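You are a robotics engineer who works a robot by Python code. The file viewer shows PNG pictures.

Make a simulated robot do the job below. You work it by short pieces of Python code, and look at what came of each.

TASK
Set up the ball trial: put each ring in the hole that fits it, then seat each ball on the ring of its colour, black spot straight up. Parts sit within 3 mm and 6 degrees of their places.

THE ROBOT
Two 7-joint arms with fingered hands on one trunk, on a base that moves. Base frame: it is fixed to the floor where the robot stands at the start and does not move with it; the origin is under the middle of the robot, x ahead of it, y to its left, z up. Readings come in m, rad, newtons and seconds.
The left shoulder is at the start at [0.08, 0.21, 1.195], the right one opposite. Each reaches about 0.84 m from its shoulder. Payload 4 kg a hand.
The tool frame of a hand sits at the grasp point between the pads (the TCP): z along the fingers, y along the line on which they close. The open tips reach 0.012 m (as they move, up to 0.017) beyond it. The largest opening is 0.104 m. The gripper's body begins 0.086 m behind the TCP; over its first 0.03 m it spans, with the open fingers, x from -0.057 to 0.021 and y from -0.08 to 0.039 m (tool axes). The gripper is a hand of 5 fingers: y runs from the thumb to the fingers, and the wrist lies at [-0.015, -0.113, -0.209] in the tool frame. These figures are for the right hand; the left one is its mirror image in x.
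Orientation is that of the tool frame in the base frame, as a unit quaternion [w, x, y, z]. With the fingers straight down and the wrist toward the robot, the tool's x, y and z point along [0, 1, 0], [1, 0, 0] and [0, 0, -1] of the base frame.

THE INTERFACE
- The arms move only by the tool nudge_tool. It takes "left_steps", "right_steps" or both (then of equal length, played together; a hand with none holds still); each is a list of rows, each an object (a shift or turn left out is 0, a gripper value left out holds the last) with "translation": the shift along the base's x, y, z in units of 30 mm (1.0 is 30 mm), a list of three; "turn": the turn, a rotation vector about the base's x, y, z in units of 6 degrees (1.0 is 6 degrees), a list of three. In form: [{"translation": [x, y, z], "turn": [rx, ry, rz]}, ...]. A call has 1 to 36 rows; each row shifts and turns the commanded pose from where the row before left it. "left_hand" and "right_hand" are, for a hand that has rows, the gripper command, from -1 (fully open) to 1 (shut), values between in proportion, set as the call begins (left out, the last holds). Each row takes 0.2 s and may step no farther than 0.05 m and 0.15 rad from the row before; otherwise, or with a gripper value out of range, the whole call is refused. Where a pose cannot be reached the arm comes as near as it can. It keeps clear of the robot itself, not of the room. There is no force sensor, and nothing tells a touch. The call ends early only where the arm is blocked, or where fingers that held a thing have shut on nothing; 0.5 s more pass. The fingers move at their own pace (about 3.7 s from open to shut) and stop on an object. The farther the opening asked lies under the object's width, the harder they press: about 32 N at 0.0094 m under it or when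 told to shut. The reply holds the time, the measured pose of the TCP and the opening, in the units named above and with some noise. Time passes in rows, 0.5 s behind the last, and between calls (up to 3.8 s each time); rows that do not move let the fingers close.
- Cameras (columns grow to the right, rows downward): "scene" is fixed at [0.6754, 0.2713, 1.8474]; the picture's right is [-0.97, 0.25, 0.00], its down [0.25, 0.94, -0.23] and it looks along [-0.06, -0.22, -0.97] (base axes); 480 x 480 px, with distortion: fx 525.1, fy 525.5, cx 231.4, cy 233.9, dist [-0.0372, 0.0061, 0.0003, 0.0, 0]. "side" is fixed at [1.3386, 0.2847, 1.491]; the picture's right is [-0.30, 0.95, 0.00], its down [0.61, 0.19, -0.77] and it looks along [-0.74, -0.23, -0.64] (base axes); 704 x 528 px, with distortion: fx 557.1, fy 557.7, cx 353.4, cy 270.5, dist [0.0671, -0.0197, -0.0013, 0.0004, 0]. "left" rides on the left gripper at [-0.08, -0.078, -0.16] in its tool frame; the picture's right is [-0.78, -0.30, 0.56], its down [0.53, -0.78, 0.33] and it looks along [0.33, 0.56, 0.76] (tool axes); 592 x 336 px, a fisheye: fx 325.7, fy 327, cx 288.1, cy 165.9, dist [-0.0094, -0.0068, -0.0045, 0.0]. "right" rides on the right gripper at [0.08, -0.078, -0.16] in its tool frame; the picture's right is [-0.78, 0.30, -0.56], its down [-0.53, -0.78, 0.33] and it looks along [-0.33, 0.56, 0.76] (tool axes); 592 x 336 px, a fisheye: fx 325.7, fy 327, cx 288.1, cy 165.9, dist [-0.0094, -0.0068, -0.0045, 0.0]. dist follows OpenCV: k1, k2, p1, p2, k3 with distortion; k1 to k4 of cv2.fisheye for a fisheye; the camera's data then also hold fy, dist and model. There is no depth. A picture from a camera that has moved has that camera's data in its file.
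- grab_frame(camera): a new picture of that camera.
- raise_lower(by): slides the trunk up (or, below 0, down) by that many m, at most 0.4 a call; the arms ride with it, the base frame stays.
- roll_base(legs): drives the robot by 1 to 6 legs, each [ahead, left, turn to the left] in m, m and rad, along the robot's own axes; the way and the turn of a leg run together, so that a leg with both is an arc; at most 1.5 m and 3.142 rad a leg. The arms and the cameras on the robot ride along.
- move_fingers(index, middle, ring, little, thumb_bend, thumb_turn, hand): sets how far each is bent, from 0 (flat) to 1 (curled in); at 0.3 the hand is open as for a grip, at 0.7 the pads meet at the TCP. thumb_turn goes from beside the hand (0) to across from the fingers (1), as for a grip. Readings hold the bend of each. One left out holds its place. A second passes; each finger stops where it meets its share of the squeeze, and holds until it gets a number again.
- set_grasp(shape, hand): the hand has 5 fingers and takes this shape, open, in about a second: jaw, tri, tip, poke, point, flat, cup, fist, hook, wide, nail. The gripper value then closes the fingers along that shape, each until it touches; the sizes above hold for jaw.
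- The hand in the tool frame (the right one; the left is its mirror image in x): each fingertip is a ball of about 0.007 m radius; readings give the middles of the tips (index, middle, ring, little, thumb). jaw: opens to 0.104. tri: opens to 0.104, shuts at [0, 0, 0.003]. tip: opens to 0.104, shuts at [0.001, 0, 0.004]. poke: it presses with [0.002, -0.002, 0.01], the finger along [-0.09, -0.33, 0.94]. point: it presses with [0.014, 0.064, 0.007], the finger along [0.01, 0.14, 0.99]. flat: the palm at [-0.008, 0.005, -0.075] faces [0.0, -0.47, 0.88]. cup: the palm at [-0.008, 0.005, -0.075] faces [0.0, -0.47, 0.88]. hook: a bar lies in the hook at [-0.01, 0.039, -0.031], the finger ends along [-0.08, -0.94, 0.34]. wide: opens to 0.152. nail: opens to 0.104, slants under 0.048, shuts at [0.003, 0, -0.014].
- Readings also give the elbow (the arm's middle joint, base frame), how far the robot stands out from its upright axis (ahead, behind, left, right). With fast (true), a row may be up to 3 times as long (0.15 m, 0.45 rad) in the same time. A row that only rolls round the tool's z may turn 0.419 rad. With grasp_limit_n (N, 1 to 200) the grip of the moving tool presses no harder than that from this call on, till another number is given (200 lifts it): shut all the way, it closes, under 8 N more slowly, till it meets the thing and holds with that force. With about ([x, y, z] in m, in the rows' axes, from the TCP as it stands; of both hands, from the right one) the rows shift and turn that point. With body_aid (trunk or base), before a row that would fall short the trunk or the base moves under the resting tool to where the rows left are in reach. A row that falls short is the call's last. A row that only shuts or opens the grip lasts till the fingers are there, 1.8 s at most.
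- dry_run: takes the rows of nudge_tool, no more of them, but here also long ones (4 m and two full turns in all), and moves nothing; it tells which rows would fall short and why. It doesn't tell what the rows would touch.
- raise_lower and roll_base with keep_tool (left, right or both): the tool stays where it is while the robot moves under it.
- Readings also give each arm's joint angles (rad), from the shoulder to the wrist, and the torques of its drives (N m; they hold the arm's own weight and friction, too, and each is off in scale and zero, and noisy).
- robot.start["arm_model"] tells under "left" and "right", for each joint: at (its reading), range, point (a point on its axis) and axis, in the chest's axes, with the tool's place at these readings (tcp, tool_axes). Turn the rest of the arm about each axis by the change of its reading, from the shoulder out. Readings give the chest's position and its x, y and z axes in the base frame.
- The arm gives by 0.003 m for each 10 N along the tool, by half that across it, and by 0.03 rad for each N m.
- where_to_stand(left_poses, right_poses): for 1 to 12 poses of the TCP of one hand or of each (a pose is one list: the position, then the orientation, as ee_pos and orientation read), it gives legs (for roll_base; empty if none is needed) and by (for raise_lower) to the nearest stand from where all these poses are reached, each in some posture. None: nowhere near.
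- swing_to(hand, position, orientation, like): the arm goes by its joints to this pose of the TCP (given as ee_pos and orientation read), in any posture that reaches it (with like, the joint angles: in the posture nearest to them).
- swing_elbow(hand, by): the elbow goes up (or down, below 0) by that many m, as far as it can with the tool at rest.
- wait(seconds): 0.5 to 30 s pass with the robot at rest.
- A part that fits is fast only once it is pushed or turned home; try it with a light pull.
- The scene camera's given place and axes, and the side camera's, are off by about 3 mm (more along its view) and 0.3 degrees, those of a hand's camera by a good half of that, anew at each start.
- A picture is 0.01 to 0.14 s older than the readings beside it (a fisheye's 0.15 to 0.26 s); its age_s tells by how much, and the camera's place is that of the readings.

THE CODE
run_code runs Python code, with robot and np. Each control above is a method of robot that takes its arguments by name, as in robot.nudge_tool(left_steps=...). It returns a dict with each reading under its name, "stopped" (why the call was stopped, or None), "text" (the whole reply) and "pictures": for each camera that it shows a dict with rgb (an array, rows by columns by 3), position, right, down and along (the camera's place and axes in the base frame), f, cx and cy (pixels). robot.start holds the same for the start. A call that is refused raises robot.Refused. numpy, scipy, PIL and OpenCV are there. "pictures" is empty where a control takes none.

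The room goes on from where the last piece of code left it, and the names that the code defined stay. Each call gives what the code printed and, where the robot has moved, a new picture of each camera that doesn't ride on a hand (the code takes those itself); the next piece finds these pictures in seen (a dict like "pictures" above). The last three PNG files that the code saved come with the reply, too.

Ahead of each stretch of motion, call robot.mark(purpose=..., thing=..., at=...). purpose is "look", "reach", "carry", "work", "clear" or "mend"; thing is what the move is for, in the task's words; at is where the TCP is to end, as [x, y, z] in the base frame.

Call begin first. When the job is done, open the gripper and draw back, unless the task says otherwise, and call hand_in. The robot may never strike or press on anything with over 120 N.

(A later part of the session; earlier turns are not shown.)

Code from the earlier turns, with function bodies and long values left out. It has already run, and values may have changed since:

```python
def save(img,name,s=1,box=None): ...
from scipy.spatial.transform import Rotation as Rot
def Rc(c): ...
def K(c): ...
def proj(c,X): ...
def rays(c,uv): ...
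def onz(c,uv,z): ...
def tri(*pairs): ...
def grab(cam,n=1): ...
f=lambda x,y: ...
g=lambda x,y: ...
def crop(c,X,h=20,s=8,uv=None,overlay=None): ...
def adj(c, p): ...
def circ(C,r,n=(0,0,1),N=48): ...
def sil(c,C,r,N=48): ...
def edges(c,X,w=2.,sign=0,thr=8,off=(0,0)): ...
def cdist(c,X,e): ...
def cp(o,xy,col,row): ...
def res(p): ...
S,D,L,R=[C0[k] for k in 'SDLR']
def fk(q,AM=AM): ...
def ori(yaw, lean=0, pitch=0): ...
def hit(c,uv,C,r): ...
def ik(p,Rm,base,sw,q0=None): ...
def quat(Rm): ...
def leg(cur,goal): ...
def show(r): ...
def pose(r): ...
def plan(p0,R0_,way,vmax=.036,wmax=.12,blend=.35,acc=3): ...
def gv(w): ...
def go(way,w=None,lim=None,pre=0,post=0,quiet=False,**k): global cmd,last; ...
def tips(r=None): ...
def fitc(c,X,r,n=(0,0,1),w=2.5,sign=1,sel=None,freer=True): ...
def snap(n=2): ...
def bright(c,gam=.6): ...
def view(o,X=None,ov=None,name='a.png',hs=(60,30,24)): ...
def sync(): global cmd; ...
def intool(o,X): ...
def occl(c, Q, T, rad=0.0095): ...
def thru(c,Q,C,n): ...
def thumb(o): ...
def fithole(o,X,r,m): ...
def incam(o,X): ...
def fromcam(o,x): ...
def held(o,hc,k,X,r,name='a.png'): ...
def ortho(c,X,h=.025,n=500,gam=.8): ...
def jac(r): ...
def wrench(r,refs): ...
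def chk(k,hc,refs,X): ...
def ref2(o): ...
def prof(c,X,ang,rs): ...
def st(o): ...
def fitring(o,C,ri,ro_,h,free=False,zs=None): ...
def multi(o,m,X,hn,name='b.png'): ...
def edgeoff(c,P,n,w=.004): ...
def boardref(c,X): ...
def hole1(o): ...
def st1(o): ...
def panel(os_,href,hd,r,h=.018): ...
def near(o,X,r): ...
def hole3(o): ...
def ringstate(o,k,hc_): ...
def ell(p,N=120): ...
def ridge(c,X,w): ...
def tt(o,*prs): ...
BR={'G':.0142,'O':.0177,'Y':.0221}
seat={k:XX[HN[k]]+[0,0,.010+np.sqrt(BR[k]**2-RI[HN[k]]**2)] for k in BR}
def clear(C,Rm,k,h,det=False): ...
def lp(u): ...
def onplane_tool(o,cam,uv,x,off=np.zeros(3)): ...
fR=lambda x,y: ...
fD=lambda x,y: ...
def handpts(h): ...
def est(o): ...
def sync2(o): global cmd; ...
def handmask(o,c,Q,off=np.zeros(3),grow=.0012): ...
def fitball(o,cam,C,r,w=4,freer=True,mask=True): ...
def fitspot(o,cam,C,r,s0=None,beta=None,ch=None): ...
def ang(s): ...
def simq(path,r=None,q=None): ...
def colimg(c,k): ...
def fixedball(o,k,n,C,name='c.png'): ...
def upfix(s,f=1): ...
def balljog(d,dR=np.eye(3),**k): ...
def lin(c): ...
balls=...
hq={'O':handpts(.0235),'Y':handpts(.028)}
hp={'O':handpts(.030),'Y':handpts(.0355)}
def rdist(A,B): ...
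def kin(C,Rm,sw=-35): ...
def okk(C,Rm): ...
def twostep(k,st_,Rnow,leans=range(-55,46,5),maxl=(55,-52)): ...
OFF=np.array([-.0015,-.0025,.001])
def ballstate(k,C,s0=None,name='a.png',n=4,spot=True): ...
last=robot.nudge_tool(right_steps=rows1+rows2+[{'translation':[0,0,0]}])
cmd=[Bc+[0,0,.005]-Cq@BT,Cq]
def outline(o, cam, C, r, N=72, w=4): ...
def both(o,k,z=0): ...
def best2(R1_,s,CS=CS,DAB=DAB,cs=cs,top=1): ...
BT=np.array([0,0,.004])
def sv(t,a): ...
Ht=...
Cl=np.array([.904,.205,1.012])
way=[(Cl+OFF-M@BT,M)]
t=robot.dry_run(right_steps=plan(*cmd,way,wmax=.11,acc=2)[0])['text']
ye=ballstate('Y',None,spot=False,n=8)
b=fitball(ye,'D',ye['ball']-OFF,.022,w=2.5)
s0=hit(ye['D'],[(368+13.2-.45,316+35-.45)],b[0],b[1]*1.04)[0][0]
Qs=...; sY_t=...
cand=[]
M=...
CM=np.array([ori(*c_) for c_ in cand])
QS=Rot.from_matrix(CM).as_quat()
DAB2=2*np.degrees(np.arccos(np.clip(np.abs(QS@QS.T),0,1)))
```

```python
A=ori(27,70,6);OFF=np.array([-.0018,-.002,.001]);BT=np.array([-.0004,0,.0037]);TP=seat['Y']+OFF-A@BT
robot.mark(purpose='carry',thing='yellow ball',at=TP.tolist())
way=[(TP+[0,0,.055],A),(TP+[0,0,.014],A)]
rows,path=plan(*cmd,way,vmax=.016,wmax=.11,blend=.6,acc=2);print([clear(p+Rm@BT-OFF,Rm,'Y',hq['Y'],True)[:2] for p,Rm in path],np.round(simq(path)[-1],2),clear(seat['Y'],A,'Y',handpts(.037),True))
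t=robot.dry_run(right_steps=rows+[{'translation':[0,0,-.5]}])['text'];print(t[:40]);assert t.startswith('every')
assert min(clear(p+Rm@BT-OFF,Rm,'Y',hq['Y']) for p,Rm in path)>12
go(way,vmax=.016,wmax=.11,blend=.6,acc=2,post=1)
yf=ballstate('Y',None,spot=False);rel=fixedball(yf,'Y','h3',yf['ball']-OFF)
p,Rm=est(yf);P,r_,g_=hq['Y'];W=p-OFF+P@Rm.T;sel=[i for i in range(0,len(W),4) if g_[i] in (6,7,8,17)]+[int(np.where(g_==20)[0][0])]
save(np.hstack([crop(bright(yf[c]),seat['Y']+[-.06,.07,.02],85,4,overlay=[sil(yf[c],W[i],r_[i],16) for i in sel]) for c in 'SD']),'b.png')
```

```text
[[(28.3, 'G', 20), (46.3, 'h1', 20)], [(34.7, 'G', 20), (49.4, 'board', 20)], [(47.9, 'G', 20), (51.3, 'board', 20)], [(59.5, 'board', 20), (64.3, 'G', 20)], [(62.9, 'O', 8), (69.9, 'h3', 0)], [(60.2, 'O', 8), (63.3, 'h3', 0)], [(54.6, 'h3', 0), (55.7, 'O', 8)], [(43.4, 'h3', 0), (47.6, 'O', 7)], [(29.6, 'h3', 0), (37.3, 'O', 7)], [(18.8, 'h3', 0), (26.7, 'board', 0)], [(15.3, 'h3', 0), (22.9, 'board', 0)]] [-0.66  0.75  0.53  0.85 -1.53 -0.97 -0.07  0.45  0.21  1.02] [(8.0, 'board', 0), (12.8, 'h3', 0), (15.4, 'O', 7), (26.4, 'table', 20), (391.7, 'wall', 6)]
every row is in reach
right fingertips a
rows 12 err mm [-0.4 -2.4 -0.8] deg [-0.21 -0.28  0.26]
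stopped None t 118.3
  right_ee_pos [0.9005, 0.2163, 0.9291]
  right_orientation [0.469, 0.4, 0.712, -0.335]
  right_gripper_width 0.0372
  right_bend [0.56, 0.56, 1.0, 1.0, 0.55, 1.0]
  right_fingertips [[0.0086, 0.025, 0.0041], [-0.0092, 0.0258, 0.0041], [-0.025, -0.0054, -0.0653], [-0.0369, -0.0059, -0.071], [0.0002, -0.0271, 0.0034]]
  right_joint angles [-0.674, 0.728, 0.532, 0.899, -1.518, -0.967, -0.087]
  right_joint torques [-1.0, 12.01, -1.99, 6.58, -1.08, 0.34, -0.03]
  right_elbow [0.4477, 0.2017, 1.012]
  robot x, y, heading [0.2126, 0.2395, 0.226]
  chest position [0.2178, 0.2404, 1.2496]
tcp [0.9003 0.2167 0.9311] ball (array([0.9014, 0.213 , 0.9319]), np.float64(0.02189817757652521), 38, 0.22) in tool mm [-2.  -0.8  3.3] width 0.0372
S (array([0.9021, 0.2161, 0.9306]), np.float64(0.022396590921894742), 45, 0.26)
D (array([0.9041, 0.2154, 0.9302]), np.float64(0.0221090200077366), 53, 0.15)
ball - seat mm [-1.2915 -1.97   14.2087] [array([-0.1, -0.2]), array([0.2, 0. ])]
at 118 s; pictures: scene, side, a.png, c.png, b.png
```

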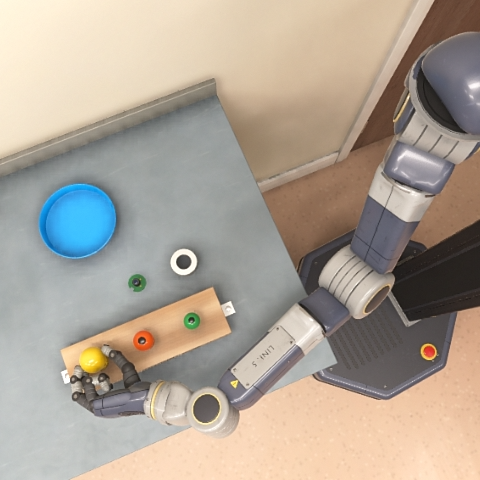

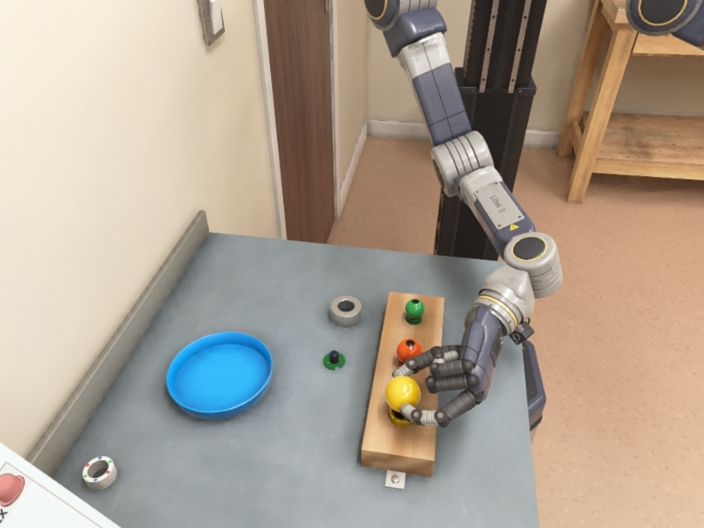

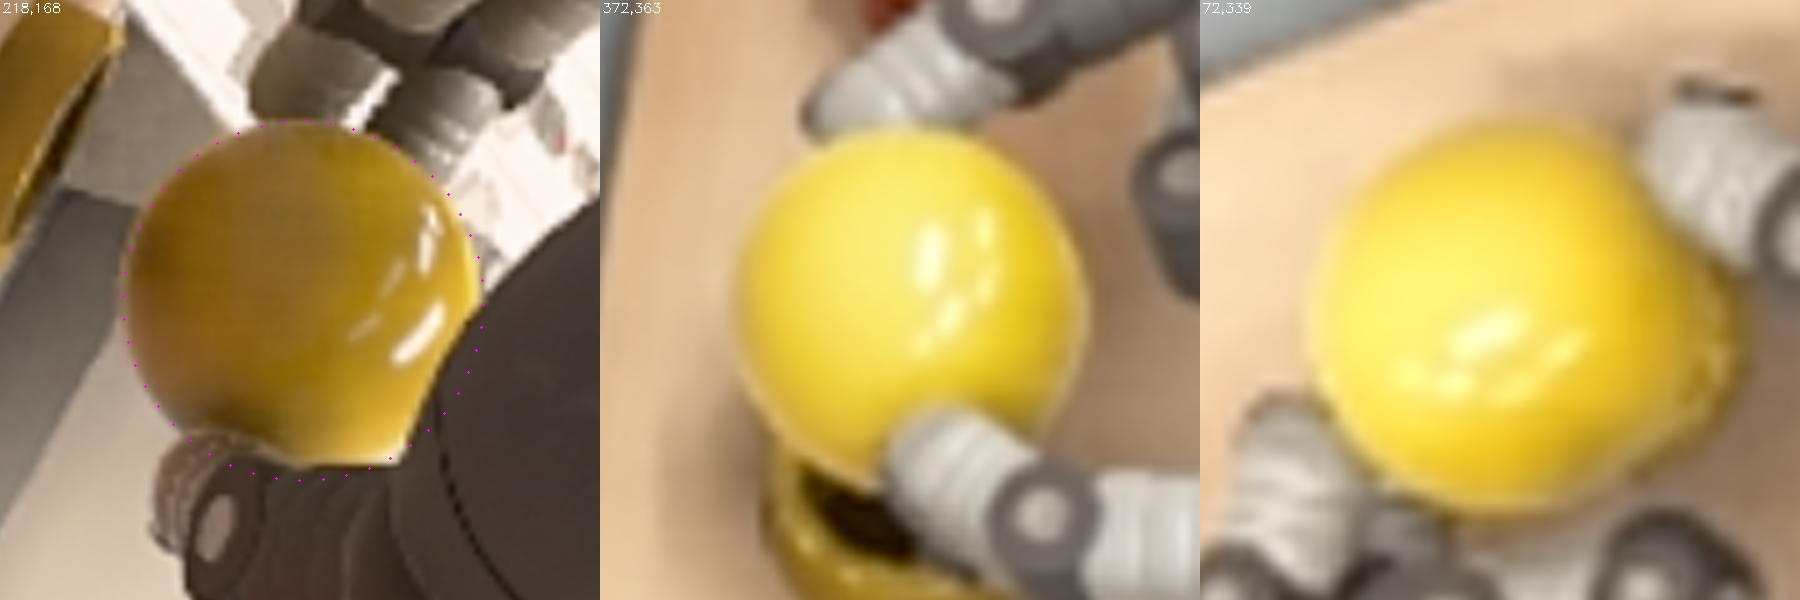

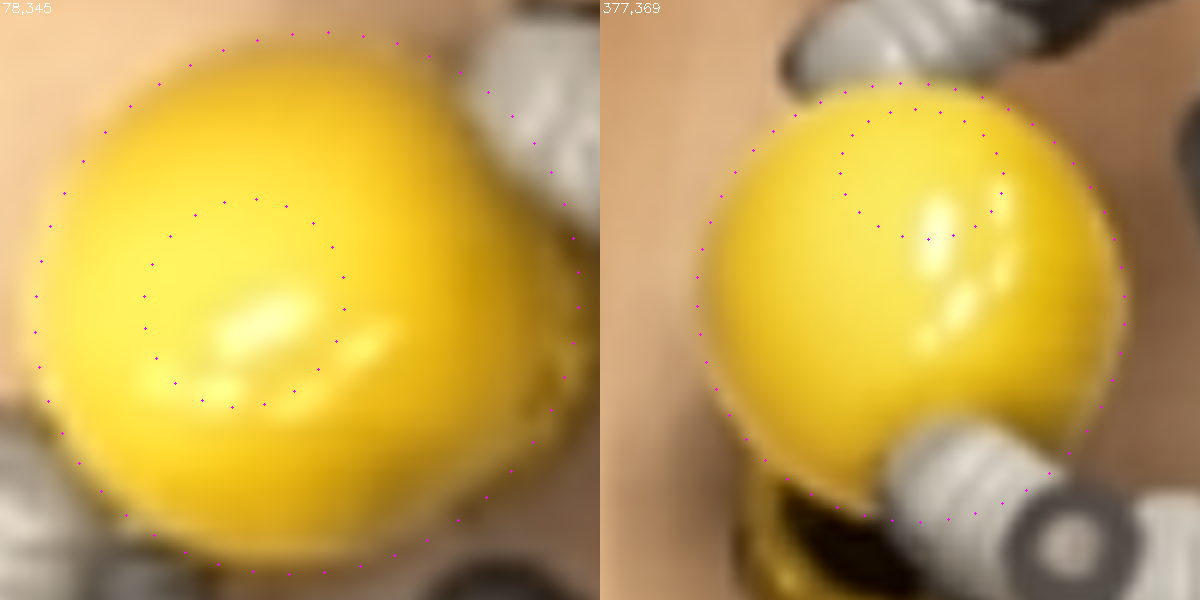

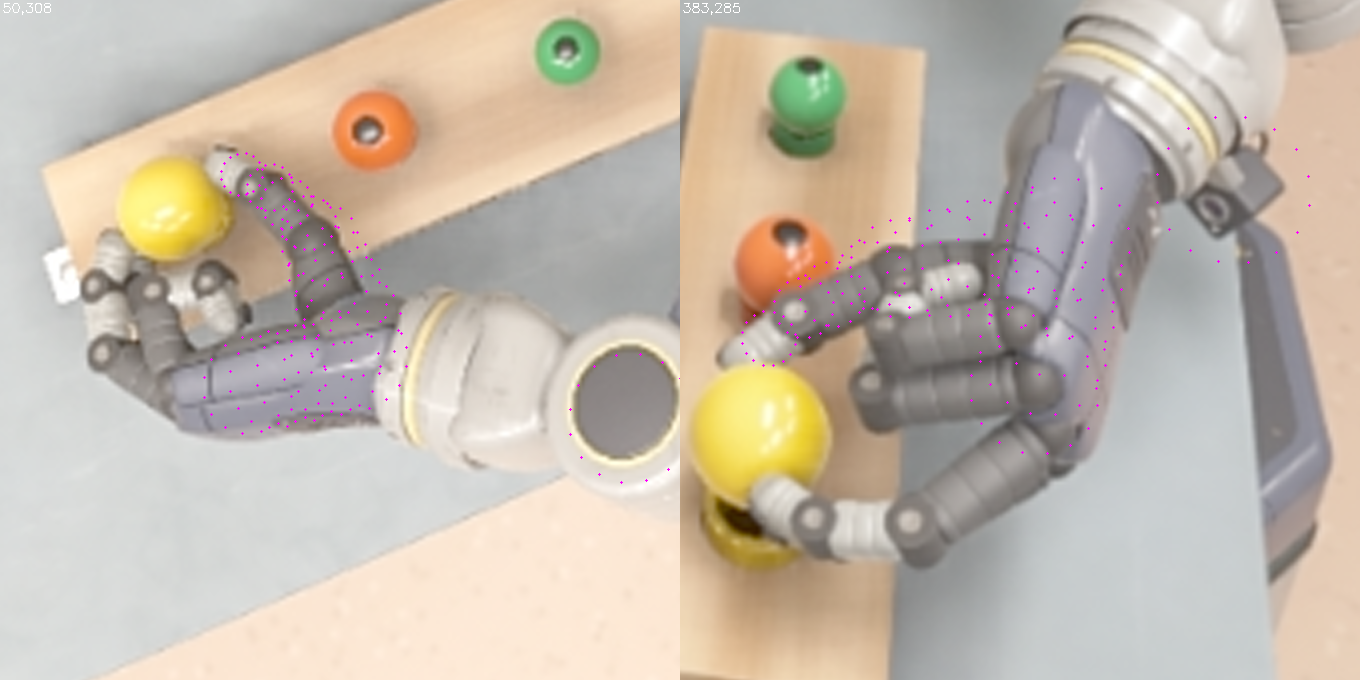

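```python
sync2(yf);B=cmd[0].copy()
go([(B+[.0004,.002,-.008],cmd[1]),(B+[.0004,.002,-.0152],cmd[1])],vmax=.004,acc=1,post=1,quiet=True)
yg=ballstate('Y',None,spot=False);rel=fixedball(yg,'Y','h3',seat['Y']);F=wrench(last,[yf['r']]);print(F)
```

```text
rows 6 err mm [-1.  -0.2 -0.4] deg [0. 0. 0.]
tcp [0.8999 0.2182 0.9154] ball (array([0.9014, 0.2148, 0.9141]), np.float64(0.021625700561753544), 31, 0.22) in tool mm [ 0.  -0.1  4. ] width 0.0372
S (array([0.9042, 0.2171, 0.914 ]), np.float64(0.021901599568835483), 35, 0.13)
D (array([0.9039, 0.2168, 0.9143]), np.float64(0.02214687868727008), 53, 0.11)
ball - seat mm [ 0.0444 -0.5726  0.3547] [array([-0., -0.]), array([ 0., -0.])]
[ 1.6262 -0.0414 -0.6047 -0.0293  0.0124  0.0024]
at 120 s; pictures: scene, side, a.png, c.png
```

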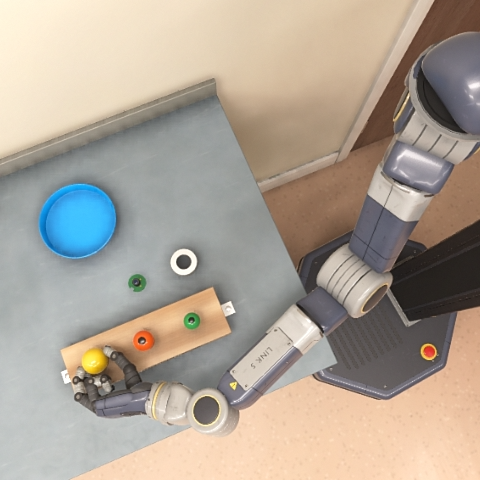

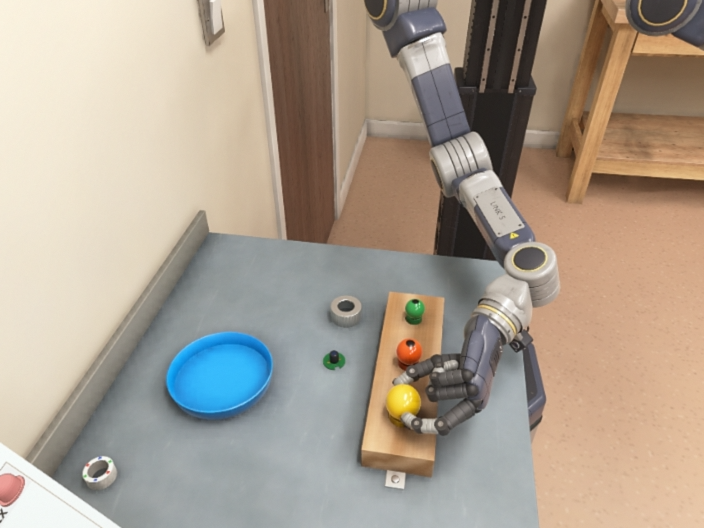

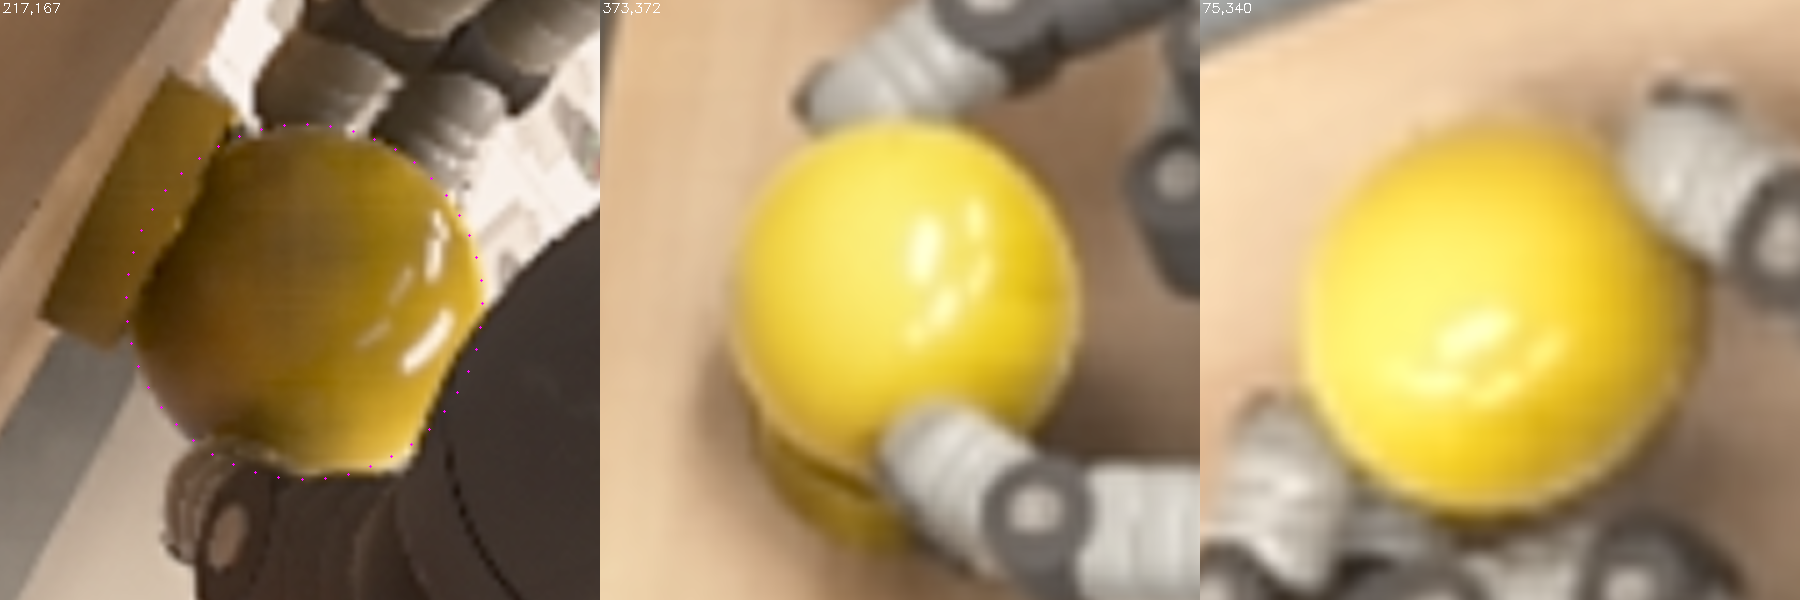

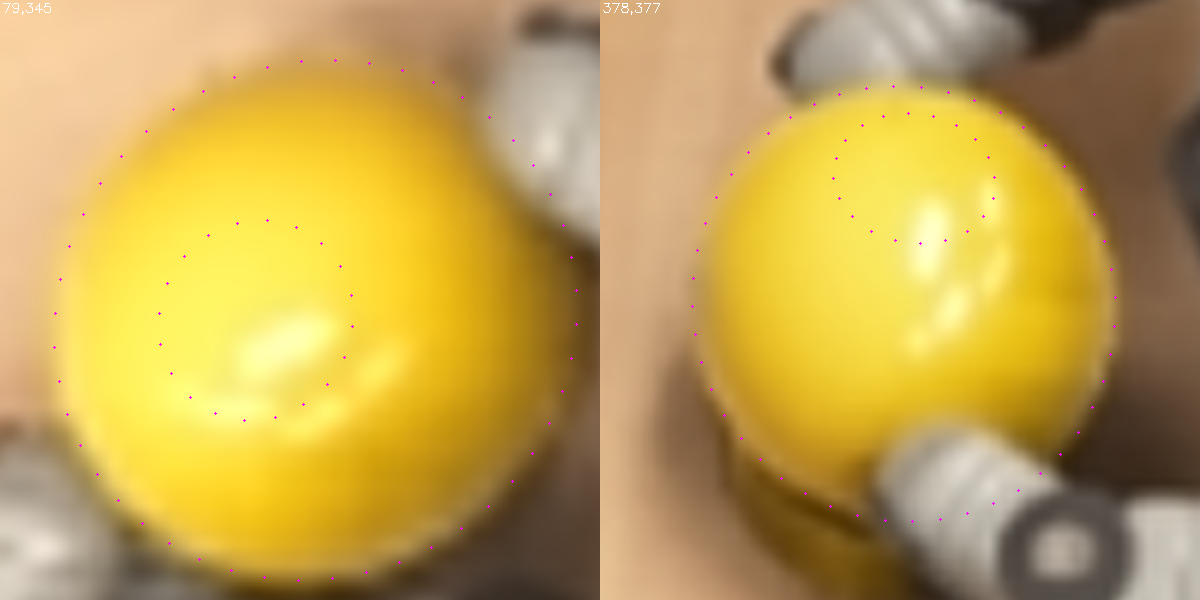

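```python
import inspect
print(cmd, sY_t, ang(cmd[1]@sY_t), BR, seat, balls, OFF, BT)
```

```text
[array([0.9007, 0.2187, 0.9159]), array([[-0.2394,  0.8846,  0.4002],
       [ 0.2556,  0.4551, -0.853 ],
       [-0.9367, -0.1019, -0.335 ]])] [-0.0988 -0.3878  0.9164] (100.1, -87.2) {'G': 0.0142, 'O': 0.0177, 'Y': 0.0221} {'G': array([0.7261, 0.1922, 0.9072]), 'O': array([0.8151, 0.2048, 0.9102]), 'Y': array([0.9042, 0.2174, 0.914 ])} {'G': array([0.7261, 0.1922, 0.9072]), 'O': array([0.8151, 0.2048, 0.9102]), 'Y': array([ 0.9206, -0.0737,  0.8757])} [-0.0018 -0.002   0.001 ] [-0.0004  0.      0.0037]
at 120 s; pictures: none, as the robot has not moved
```

```python
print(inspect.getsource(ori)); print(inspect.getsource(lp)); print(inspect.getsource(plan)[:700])
sW=cmd[1]@sY_t; print(sW, ang(sW))
CY=seat['Y']
RA=cmd[1]
for yaw in (-3,0,3,6,10):
  for ln in (-50,-55,-58,-62):
    RB=ori(yaw,ln,-3)
    print(yaw,ln,'lp',np.round(lp(RB.T@sW),1),'clear',clear(CY,RB,'Y',hp['Y'],True)[:3],'kin',np.round(kin(CY,RB),2),'swing',np.round(np.degrees(Rot.from_matrix(RB@RA.T).magnitude())))
o=snap(2)
save(np.hstack([o['S']['rgb'], o['D']['rgb'][:480]]),'v.png')
```

```text
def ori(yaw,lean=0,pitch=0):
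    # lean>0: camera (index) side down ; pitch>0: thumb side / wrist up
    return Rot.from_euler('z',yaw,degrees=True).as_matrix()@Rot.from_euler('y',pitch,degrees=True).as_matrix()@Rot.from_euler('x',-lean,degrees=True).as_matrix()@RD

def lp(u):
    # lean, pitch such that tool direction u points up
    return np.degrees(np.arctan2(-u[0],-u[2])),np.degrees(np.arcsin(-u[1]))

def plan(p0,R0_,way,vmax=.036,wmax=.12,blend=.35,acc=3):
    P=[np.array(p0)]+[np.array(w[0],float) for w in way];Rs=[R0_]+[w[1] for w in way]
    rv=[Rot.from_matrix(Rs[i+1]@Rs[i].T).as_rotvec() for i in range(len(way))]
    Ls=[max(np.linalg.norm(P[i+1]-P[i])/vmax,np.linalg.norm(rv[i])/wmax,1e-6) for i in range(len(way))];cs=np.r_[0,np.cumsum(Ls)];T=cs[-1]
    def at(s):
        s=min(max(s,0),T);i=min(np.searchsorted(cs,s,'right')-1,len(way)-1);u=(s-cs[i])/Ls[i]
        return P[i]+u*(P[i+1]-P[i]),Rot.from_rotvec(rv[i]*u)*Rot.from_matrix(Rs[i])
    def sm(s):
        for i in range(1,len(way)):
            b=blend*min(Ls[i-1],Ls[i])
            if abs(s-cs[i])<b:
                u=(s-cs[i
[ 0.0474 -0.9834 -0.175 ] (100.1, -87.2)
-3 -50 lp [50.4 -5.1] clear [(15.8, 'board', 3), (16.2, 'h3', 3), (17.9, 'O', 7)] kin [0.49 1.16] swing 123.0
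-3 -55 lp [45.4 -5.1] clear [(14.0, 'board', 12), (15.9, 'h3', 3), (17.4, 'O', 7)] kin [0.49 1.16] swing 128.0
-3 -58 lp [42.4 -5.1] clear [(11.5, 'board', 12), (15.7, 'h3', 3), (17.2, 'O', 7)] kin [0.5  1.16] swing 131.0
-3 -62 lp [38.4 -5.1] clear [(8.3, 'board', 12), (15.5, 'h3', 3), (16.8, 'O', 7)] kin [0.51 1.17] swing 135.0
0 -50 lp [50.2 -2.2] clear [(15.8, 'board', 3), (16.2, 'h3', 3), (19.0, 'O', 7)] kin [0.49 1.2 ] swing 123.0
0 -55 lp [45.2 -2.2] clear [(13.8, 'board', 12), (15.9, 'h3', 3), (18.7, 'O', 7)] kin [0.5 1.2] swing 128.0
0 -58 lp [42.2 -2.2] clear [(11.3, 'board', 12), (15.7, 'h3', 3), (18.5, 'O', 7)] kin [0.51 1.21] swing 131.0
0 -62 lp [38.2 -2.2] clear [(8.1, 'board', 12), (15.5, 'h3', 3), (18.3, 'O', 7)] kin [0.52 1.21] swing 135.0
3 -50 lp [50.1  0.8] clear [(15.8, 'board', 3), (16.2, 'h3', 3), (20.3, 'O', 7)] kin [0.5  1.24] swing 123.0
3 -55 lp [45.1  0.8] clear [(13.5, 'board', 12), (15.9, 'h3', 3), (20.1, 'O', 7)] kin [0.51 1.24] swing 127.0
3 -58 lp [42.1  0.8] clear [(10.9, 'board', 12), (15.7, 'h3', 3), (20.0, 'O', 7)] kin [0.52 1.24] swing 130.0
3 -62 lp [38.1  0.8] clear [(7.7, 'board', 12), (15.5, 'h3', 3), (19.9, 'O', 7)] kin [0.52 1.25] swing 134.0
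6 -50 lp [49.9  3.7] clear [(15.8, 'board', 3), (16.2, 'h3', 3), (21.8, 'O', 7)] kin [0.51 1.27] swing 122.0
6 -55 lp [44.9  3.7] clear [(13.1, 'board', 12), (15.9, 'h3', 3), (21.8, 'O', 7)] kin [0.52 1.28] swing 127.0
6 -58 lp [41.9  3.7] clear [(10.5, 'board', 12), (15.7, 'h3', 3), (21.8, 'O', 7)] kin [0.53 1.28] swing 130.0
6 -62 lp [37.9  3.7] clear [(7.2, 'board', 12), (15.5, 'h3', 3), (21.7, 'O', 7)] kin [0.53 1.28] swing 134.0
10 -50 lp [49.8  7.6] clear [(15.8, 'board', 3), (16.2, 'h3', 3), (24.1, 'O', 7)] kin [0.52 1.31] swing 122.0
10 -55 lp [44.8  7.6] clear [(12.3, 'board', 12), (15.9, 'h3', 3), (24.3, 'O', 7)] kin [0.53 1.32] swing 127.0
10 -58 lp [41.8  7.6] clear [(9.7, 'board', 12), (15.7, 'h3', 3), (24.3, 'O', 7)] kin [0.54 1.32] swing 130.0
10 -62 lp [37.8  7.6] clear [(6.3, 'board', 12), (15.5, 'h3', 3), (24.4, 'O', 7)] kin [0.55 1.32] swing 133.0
at 120 s; pictures: v.png
```

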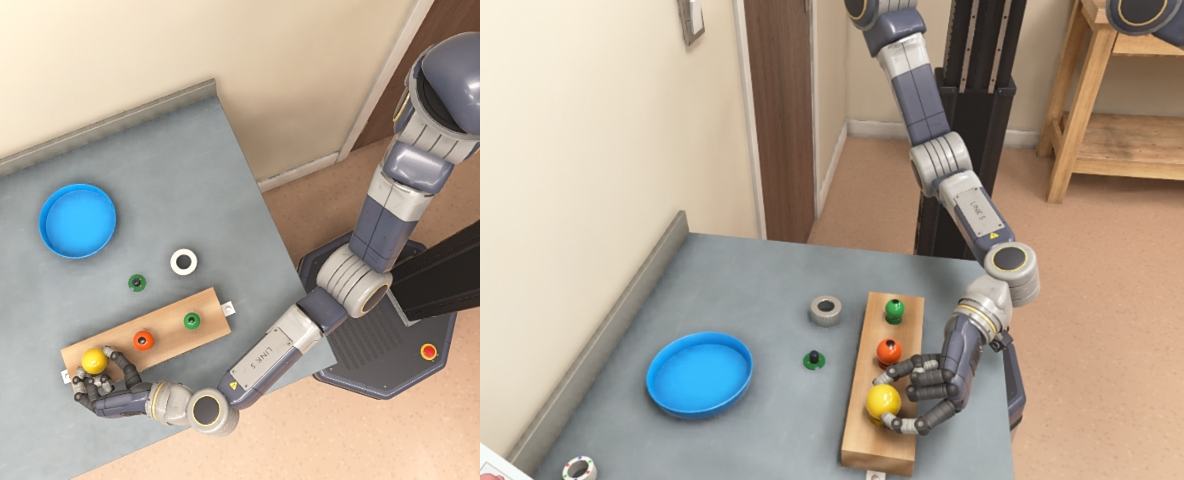

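```python
Bc=cmd[0]+cmd[1]@BT; print('ball by cmd',Bc,'ball by cam',yg['ball'] if 'ball' in yg else None,'seat+OFF',seat['Y']+OFF)
def lin(a,b,n): return [np.array(a,float)+(np.array(b,float)-np.array(a,float))*u for u in np.linspace(0,1,n+1)[1:]]
eA=(27,70,6);eB=(5,-54,-3)
for e in lin(eA,eB,10):
    Rm=ori(*e);print(np.round(e),clear(CY,Rm,'Y',hp['Y'],True)[:3],np.round(kin(CY,Rm),2))
Bt=np.array([0.9020,0.2152,0.9145])
way=[(Bc+(Bt-Bc)*(i+1)/6-ori(*e)@BT,ori(*e)) for i,e in enumerate(lin(eA,eB,6))]
rows,path=plan(cmd[0],cmd[1],way);print(len(rows))
Q=simq(path);print(np.round(Q[::3],2));print(np.round(Q[-1],2))
print([j['range'] for j in robot.start['arm_model']['right']['joints']] if 'joints' in robot.start['arm_model']['right'] else robot.start['arm_model']['right'].keys())
print(robot.dry_run(right_steps=rows)['text'])
RB=ori(*eB);l_,p_=lp(RB.T@sW)
for yw in (5,15,20,27,35):
    Rm=ori(yw,l_,p_);print(yw,l_,p_,clear(CY,Rm,'Y',hq['Y'],True)[:3],clear(CY,Rm,'Y',hp['Y'],True)[:3],np.round(kin(CY,Rm),2))
print(hp,hq)
```

```text
0.02  , -0.076 ],
       [-0.0395,  0.0173, -0.0776],
       [-0.0391,  0.0145, -0.0793],
       [-0.0386,  0.0118, -0.0809],
       [-0.0382,  0.0091, -0.0825],
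       [-0.0377,  0.0064, -0.0842],
       [-0.0373,  0.0036, -0.0858],
       [-0.0368,  0.0009, -0.0875],
       [-0.0364, -0.0018, -0.0891],
       [-0.0359, -0.0045, -0.0907],
       [-0.0355, -0.0073, -0.0924],
       [-0.035 , -0.01  , -0.094 ],
       [-0.0345, -0.0127, -0.0956],
       [-0.0341, -0.0155, -0.0973],
       [-0.0336, -0.0182, -0.0989],
       [-0.0332, -0.0209, -0.1005],
       [-0.0327, -0.0236, -0.1022],
       [-0.0323, -0.0264, -0.1038],
       [-0.0318, -0.0291, -0.1055],
       [-0.0314, -0.0318, -0.1071],
       [-0.0309, -0.0345, -0.1087],
       [-0.0305, -0.0373, -0.1104],
       [-0.03  , -0.04  , -0.112 ],
       [-0.018 ,  0.02  , -0.076 ],
       [-0.0179,  0.0173, -0.0776],
       [-0.0179,  0.0145, -0.0793],
       [-0.0178,  0.0118, -0.0809],
       [-0.0178,  0.0091, -0.0825],
       [-0.0177,  0.0064, -0.0842],
       [-0.0177,  0.0036, -0.0858],
       [-0.0176,  0.0009, -0.0875],
       [-0.0176, -0.0018, -0.0891],
       [-0.0175, -0.0045, -0.0907],
       [-0.0175, -0.0073, -0.0924],
       [-0.0174, -0.01  , -0.094 ],
       [-0.0173, -0.0127, -0.0956],
       [-0.0173, -0.0155, -0.0973],
       [-0.0172, -0.0182, -0.0989],
       [-0.0172, -0.0209, -0.1005],
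       [-0.0171, -0.0236, -0.1022],
       [-0.0171, -0.0264, -0.1038],
       [-0.017 , -0.0291, -0.1055],
       [-0.017 , -0.0318, -0.1071],
       [-0.0169, -0.0345, -0.1087],
       [-0.0169, -0.0373, -0.1104],
       [-0.0168, -0.04  , -0.112 ],
       [ 0.004 ,  0.02  , -0.076 ],
       [ 0.0037,  0.0173, -0.0776],
       [ 0.0033,  0.0145, -0.0793],
       [ 0.003 ,  0.0118, -0.0809],
       [ 0.0026,  0.0091, -0.0825],
       [ 0.0023,  0.0064, -0.0842],
       [ 0.0019,  0.0036, -0.0858],
       [ 0.0016,  0.0009, -0.0875],
       [ 0.0012, -0.0018, -0.0891],
       [ 0.0009, -0.0045, -0.0907],
       [ 0.0005, -0.0073, -0.0924],
       [ 0.0002, -0.01  , -0.094 ],
       [-0.0001, -0.0127, -0.0956],
       [-0.0005, -0.0155, -0.0973],
       [-0.0008, -0.0182, -0.0989],
       [-0.0012, -0.0209, -0.1005],
       [-0.0015, -0.0236, -0.1022],
       [-0.0019, -0.0264, -0.1038],
       [-0.0022, -0.0291, -0.1055],
       [-0.0026, -0.0318, -0.1071],
       [-0.0029, -0.0345, -0.1087],
       [-0.0033, -0.0373, -0.1104],
       [-0.0036, -0.04  , -0.112 ],
       [-0.015 , -0.055 , -0.133 ],
       [-0.015 , -0.0569, -0.1355],
       [-0.015 , -0.0589, -0.1381],
       [-0.015 , -0.0608, -0.1406],
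       [-0.015 , -0.0627, -0.1431],
       [-0.015 , -0.0647, -0.1457],
       [-0.015 , -0.0666, -0.1482],
       [-0.015 , -0.0685, -0.1507],
       [-0.015 , -0.0705, -0.1533],
       [-0.015 , -0.0724, -0.1558],
       [-0.015 , -0.0743, -0.1583],
       [-0.015 , -0.0763, -0.1609],
       [-0.015 , -0.0782, -0.1634],
       [-0.015 , -0.0801, -0.1659],
       [-0.015 , -0.0821, -0.1685],
       [-0.015 , -0.084 , -0.171 ],
       [-0.015 , -0.0859, -0.1735],
       [-0.015 , -0.0879, -0.1761],
       [-0.015 , -0.0898, -0.1786],
       [-0.015 , -0.0917, -0.1811],
       [-0.015 , -0.0937, -0.1837],
       [-0.015 , -0.0956, -0.1862],
       [-0.015 , -0.0975, -0.1887],
       [-0.015 , -0.0995, -0.1913],
       [-0.015 , -0.1014, -0.1938],
       [-0.015 , -0.1033, -0.1963],
       [-0.015 , -0.1053, -0.1989],
       [-0.015 , -0.1072, -0.2014],
       [-0.015 , -0.1091, -0.2039],
       [-0.015 , -0.1111, -0.2065],
       [-0.015 , -0.113 , -0.209 ],
       [-0.015 , -0.113 , -0.209 ],
       [-0.015 , -0.113 , -0.209 ],
       [ 0.086 , -0.087 , -0.172 ],
       [ 0.086 , -0.087 , -0.172 ],
       [ 0.02  , -0.07  , -0.15  ],
       [ 0.023 , -0.0706, -0.1507],
       [ 0.026 , -0.0712, -0.1515],
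       [ 0.029 , -0.0718, -0.1522],
       [ 0.032 , -0.0724, -0.153 ],
       [ 0.035 , -0.073 , -0.1537],
       [ 0.038 , -0.0736, -0.1545],
       [ 0.041 , -0.0742, -0.1552],
       [ 0.044 , -0.0748, -0.156 ],
       [ 0.047 , -0.0754, -0.1568],
       [ 0.05  , -0.076 , -0.1575],
       [ 0.053 , -0.0766, -0.1583],
       [ 0.056 , -0.0772, -0.159 ],
       [ 0.059 , -0.0778, -0.1598],
       [ 0.062 , -0.0784, -0.1605],
       [ 0.065 , -0.079 , -0.1613],
       [ 0.068 , -0.0796, -0.162 ],
       [ 0.071 , -0.0802, -0.1628],
       [ 0.074 , -0.0808, -0.1635],
       [ 0.077 , -0.0814, -0.1643],
       [ 0.08  , -0.082 , -0.165 ]]), array([0.0068, 0.007 , 0.0073, 0.0075, 0.0078, 0.008 , 0.0081, 0.0083,
       0.0084, 0.0086, 0.0087, 0.0089, 0.009 , 0.009 , 0.0091, 0.0092,
       0.0092, 0.0093, 0.0094, 0.0095, 0.0096, 0.0097, 0.0097, 0.0098,
       0.0099, 0.01  , 0.0068, 0.007 , 0.0072, 0.0074, 0.0076, 0.0078,
       0.008 , 0.0081, 0.0083, 0.0084, 0.0086, 0.0087, 0.0089, 0.009 ,
       0.009 , 0.0091, 0.0092, 0.0092, 0.0093, 0.0094, 0.0095, 0.0096,
       0.0097, 0.0097, 0.0098, 0.0099, 0.01  , 0.008 , 0.0082, 0.0084,
       0.0086, 0.0089, 0.0091, 0.0093, 0.0095, 0.01  , 0.0101, 0.0103,
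       0.0104, 0.0105, 0.0106, 0.0107, 0.0109, 0.011 , 0.015 , 0.0153,
       0.0157, 0.016 , 0.0163, 0.0167, 0.017 , 0.0173, 0.0177, 0.018 ,
       0.0183, 0.0187, 0.019 , 0.0193, 0.0197, 0.02  , 0.009 , 0.009 ,
       0.009 , 0.009 , 0.009 , 0.009 , 0.009 , 0.009 , 0.009 , 0.009 ,
       0.009 , 0.009 , 0.008 , 0.008 , 0.008 , 0.008 , 0.008 , 0.008 ,
       0.008 , 0.008 , 0.008 , 0.008 , 0.0078, 0.0077, 0.0075, 0.0073,
       0.0072, 0.007 , 0.009 , 0.009 , 0.009 , 0.009 , 0.009 , 0.009 ,
       0.009 , 0.009 , 0.009 , 0.009 , 0.009 , 0.008 , 0.008 , 0.008 ,
       0.008 , 0.008 , 0.008 , 0.008 , 0.008 , 0.008 , 0.0078, 0.0076,
       0.0074, 0.0072, 0.007 , 0.019 , 0.019 , 0.019 , 0.019 , 0.019 ,
       0.019 , 0.019 , 0.019 , 0.019 , 0.019 , 0.019 , 0.019 , 0.019 ,
       0.019 , 0.019 , 0.019 , 0.019 , 0.019 , 0.019 , 0.019 , 0.019 ,
       0.019 , 0.019 , 0.019 , 0.019 , 0.019 , 0.019 , 0.019 , 0.019 ,
       0.019 , 0.019 , 0.019 , 0.019 , 0.019 , 0.019 , 0.019 , 0.019 ,
       0.019 , 0.019 , 0.019 , 0.019 , 0.019 , 0.019 , 0.019 , 0.019 ,
       0.019 , 0.019 , 0.019 , 0.019 , 0.019 , 0.019 , 0.019 , 0.019 ,
       0.019 , 0.019 , 0.019 , 0.019 , 0.019 , 0.019 , 0.019 , 0.019 ,
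       0.019 , 0.019 , 0.019 , 0.019 , 0.019 , 0.019 , 0.019 , 0.019 ,
       0.036 , 0.0361, 0.0363, 0.0364, 0.0365, 0.0367, 0.0368, 0.0369,
       0.0371, 0.0372, 0.0373, 0.0375, 0.0376, 0.0377, 0.0379, 0.038 ,
       0.0381, 0.0383, 0.0384, 0.0385, 0.0387, 0.0388, 0.0389, 0.0391,
       0.0392, 0.0393, 0.0395, 0.0396, 0.0397, 0.0399, 0.04  , 0.052 ,
       0.052 , 0.026 , 0.026 , 0.008 , 0.008 , 0.008 , 0.008 , 0.008 ,
       0.008 , 0.008 , 0.008 , 0.008 , 0.008 , 0.008 , 0.008 , 0.008 ,
       0.008 , 0.008 , 0.008 , 0.008 , 0.008 , 0.008 , 0.008 , 0.008 ]), array([ 0,  0,  0,  0,  0,  1,  1,  1,  1,  1,  1,  1,  1,  2,  2,  2,  2,
        2,  2,  2,  2,  2,  2,  2,  2,  2,  3,  3,  3,  3,  3,  3,  4,  4,
        4,  4,  4,  4,  4,  4,  5,  5,  5,  5,  5,  5,  5,  5,  5,  5,  5,
        5,  5,  6,  6,  6,  6,  6,  6,  6,  6,  7,  7,  7,  7,  7,  7,  7,
        7,  7,  8,  8,  8,  8,  8,  8,  8,  8,  8,  8,  8,  8,  8,  8,  8,
        8,  9,  9,  9,  9,  9,  9,  9,  9,  9,  9,  9,  9, 10, 10, 10, 10,
       10, 10, 10, 10, 10, 11, 11, 11, 11, 11, 11, 11, 12, 12, 12, 12, 12,
       12, 12, 12, 12, 12, 12, 13, 13, 13, 13, 13, 13, 13, 13, 14, 14, 14,
       14, 14, 14, 15, 15, 15, 15, 15, 15, 15, 15, 15, 15, 15, 15, 15, 15,
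       15, 15, 15, 15, 15, 15, 15, 15, 15, 16, 16, 16, 16, 16, 16, 16, 16,
       16, 16, 16, 16, 16, 16, 16, 16, 16, 16, 16, 16, 16, 16, 16, 17, 17,
       17, 17, 17, 17, 17, 17, 17, 17, 17, 17, 17, 17, 17, 17, 17, 17, 17,
       17, 17, 17, 17, 18, 18, 18, 18, 18, 18, 18, 18, 18, 18, 18, 18, 18,
       18, 18, 18, 18, 18, 18, 18, 18, 18, 18, 18, 18, 18, 18, 18, 18, 18,
       18, 19, 19, 20, 20, 21, 21, 21, 21, 21, 21, 21, 21, 21, 21, 21, 21,
       21, 21, 21, 21, 21, 21, 21, 21, 21]))}
at 120 s; pictures: scene, side
```

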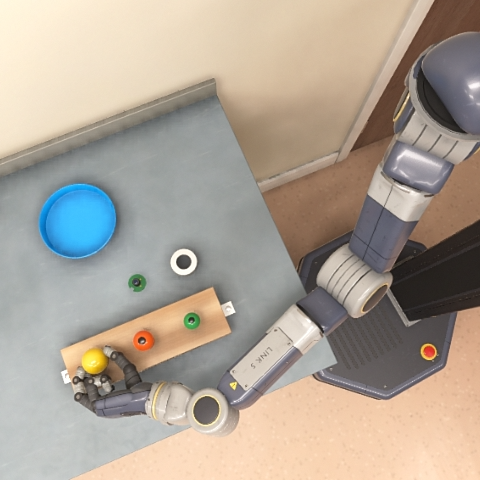

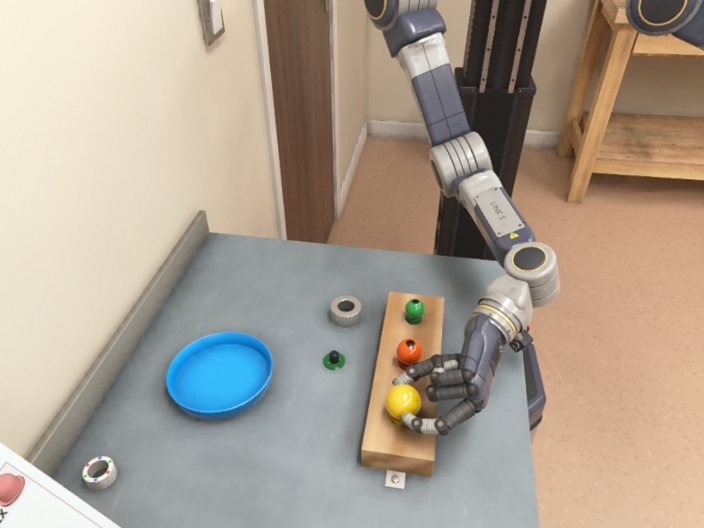

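```python
print('ball by cmd',Bc,'ball by cam',yg['ball'] if 'ball' in yg else None,'seat+OFF',seat['Y']+OFF)
for e in lin(eA,eB,10):
    Rm=ori(*e);print(np.round(e),clear(CY,Rm,'Y',hp['Y'],True)[:3],np.round(kin(CY,Rm),2))
print(len(rows));print(np.round(Q[::3],2));print(np.round(Q[-1],2))
print(robot.dry_run(right_steps=rows)['text'][:600])
for yw in (5,15,20,27,35):
    Rm=ori(yw,l_,p_);print(yw,round(l_,1),round(p_,1),clear(CY,Rm,'Y',hq['Y'],True)[:3],clear(CY,Rm,'Y',hp['Y'],True)[:3],np.round(kin(CY,Rm),2))
```

```text
ball by cmd [0.9023 0.2154 0.9151] ball by cam [0.9014 0.2148 0.9141] seat+OFF [0.9024 0.2154 0.915 ]
[25. 58.  5.] [(9.5, 'board', 0), (12.2, 'h3', 0), (19.4, 'O', 7)] [0.53 0.91]
[23. 45.  4.] [(11.2, 'board', 0), (13.4, 'h3', 0), (21.9, 'O', 7)] [0.52 0.97]
[20. 33.  3.] [(13.3, 'board', 0), (14.7, 'h3', 0), (23.9, 'O', 7)] [0.51 1.05]
[18. 20.  2.] [(15.7, 'board', 0), (16.2, 'h3', 0), (25.4, 'O', 7)] [0.5  1.12]
[16.  8.  2.] [(17.9, 'h3', 0), (18.2, 'board', 0), (26.1, 'O', 7)] [0.5  1.19]
[14. -4.  1.] [(18.2, 'h3', 6), (19.4, 'board', 3), (26.2, 'O', 6)] [0.49 1.24]
[ 12. -17.  -0.] [(17.7, 'h3', 3), (18.1, 'board', 3), (25.7, 'O', 7)] [0.49 1.27]
[  9. -29.  -1.] [(16.9, 'h3', 3), (17.0, 'board', 3), (24.6, 'O', 7)] [0.5  1.29]
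[  7. -42.  -2.] [(16.1, 'board', 3), (16.3, 'h3', 3), (23.0, 'O', 7)] [0.5  1.28]
[  5. -54.  -3.] [(14.1, 'board', 12), (15.9, 'h3', 3), (21.2, 'O', 7)] [0.52 1.27]
22
[[-0.65  0.74  0.52  0.83 -1.54 -0.96 -0.02  0.45  0.2   1.02]
 [-0.66  0.81  0.65  0.91 -1.32 -0.97 -0.14  0.46  0.22  1.03]
 [-0.64  0.9   0.8   1.   -1.04 -1.   -0.28  0.48  0.23  1.05]
 [-0.59  0.96  0.95  1.07 -0.78 -1.06 -0.39  0.49  0.24  1.07]
 [-0.51  1.01  1.1   1.11 -0.51 -1.13 -0.47  0.51  0.23  1.08]
 [-0.42  1.03  1.26  1.1  -0.26 -1.21 -0.54  0.53  0.22  1.09]
 [-0.32  1.03  1.43  1.03 -0.02 -1.29 -0.6   0.55  0.2   1.09]
 [-0.26  1.02  1.51  0.96  0.09 -1.32 -0.63  0.56  0.19  1.09]]
[-0.26  1.02  1.51  0.96  0.09 -1.32 -0.63  0.56  0.19  1.09]
every row is in reach
right fingertips at the last pose, as now bent (base frame): [[0.926, 0.224, 0.922], [0.929, 0.214, 0.908], [0.903, 0.145, 0.933], [0.902, 0.134, 0.927], [0.874, 0.213, 0.913]]
5 46.0 2.7 [(7.8, 'h3', 0), (12.4, 'board', 0), (32.4, 'O', 7)] [(12.1, 'board', 0), (13.9, 'h3', 0), (27.2, 'O', 6)] [0.56 1.17]
15 46.0 2.7 [(7.8, 'h3', 0), (12.4, 'board', 0), (27.9, 'O', 7)] [(12.1, 'board', 0), (13.9, 'h3', 0), (23.0, 'O', 7)] [0.54 1.04]
20 46.0 2.7 [(7.8, 'h3', 0), (12.4, 'board', 0), (26.3, 'O', 7)] [(12.1, 'board', 0), (13.9, 'h3', 0), (21.3, 'O', 7)] [0.52 0.98]
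27 46.0 2.7 [(7.8, 'h3', 0), (12.4, 'board', 0), (24.7, 'O', 7)] [(12.1, 'board', 0), (13.9, 'h3', 0), (20.1, 'O', 7)] [0.5 0.9]
35 46.0 2.7 [(7.8, 'h3', 0), (12.4, 'board', 0), (21.6, 'O', 8)] [(12.1, 'board', 0), (13.9, 'h3', 0), (19.6, 'O', 8)] [0.49 0.84]
at 120 s; pictures: scene, side
```

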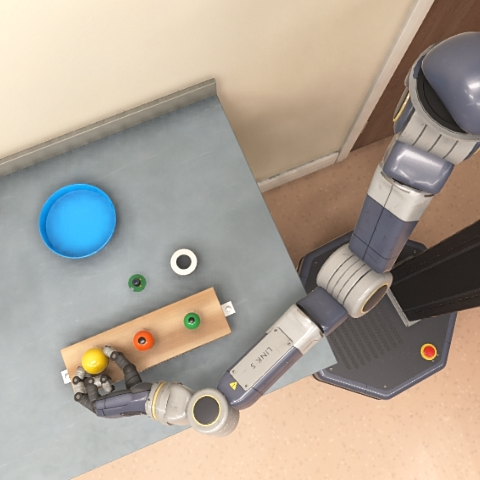

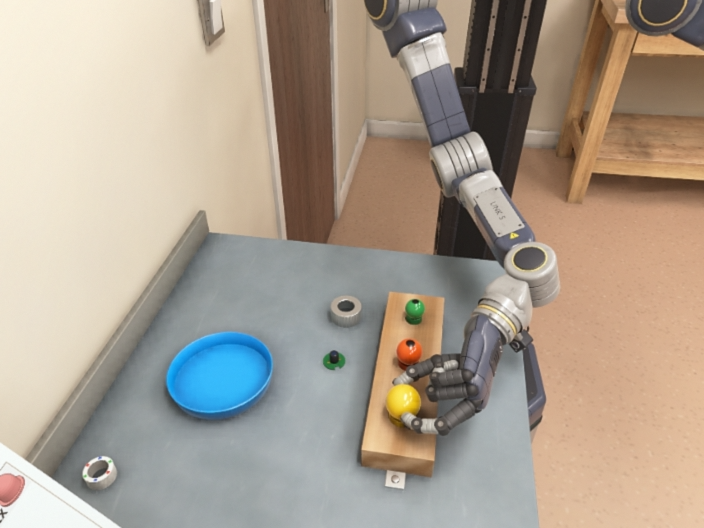

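```python
robot.mark(purpose='reach',thing='yellow ball',at=way[-1][0].tolist())
go(way,w=.060,pre=2,post=1,quiet=True)
print(last['right_gripper_width'],np.round(last['right_joint angles'],2))
yh=ballstate('Y',Bt,spot=False)
save(bright(yh['R'],.75)['rgb'],'b.png')
```

```text
rows 25 err mm [ 0.6 -0.3  0.1] deg [0.19 0.18 0.02]
0.0604 [-0.26  1.02  1.52  0.98  0.09 -1.34 -0.63]
tcp [0.903  0.2122 0.9167] ball (array([0.9032, 0.2149, 0.9149]), np.float64(0.021845366777529667), 64, 0.22) in tool mm [0.1 0.3 3.2] width 0.0604
at 126 s; pictures: scene, side, a.png, b.png
```

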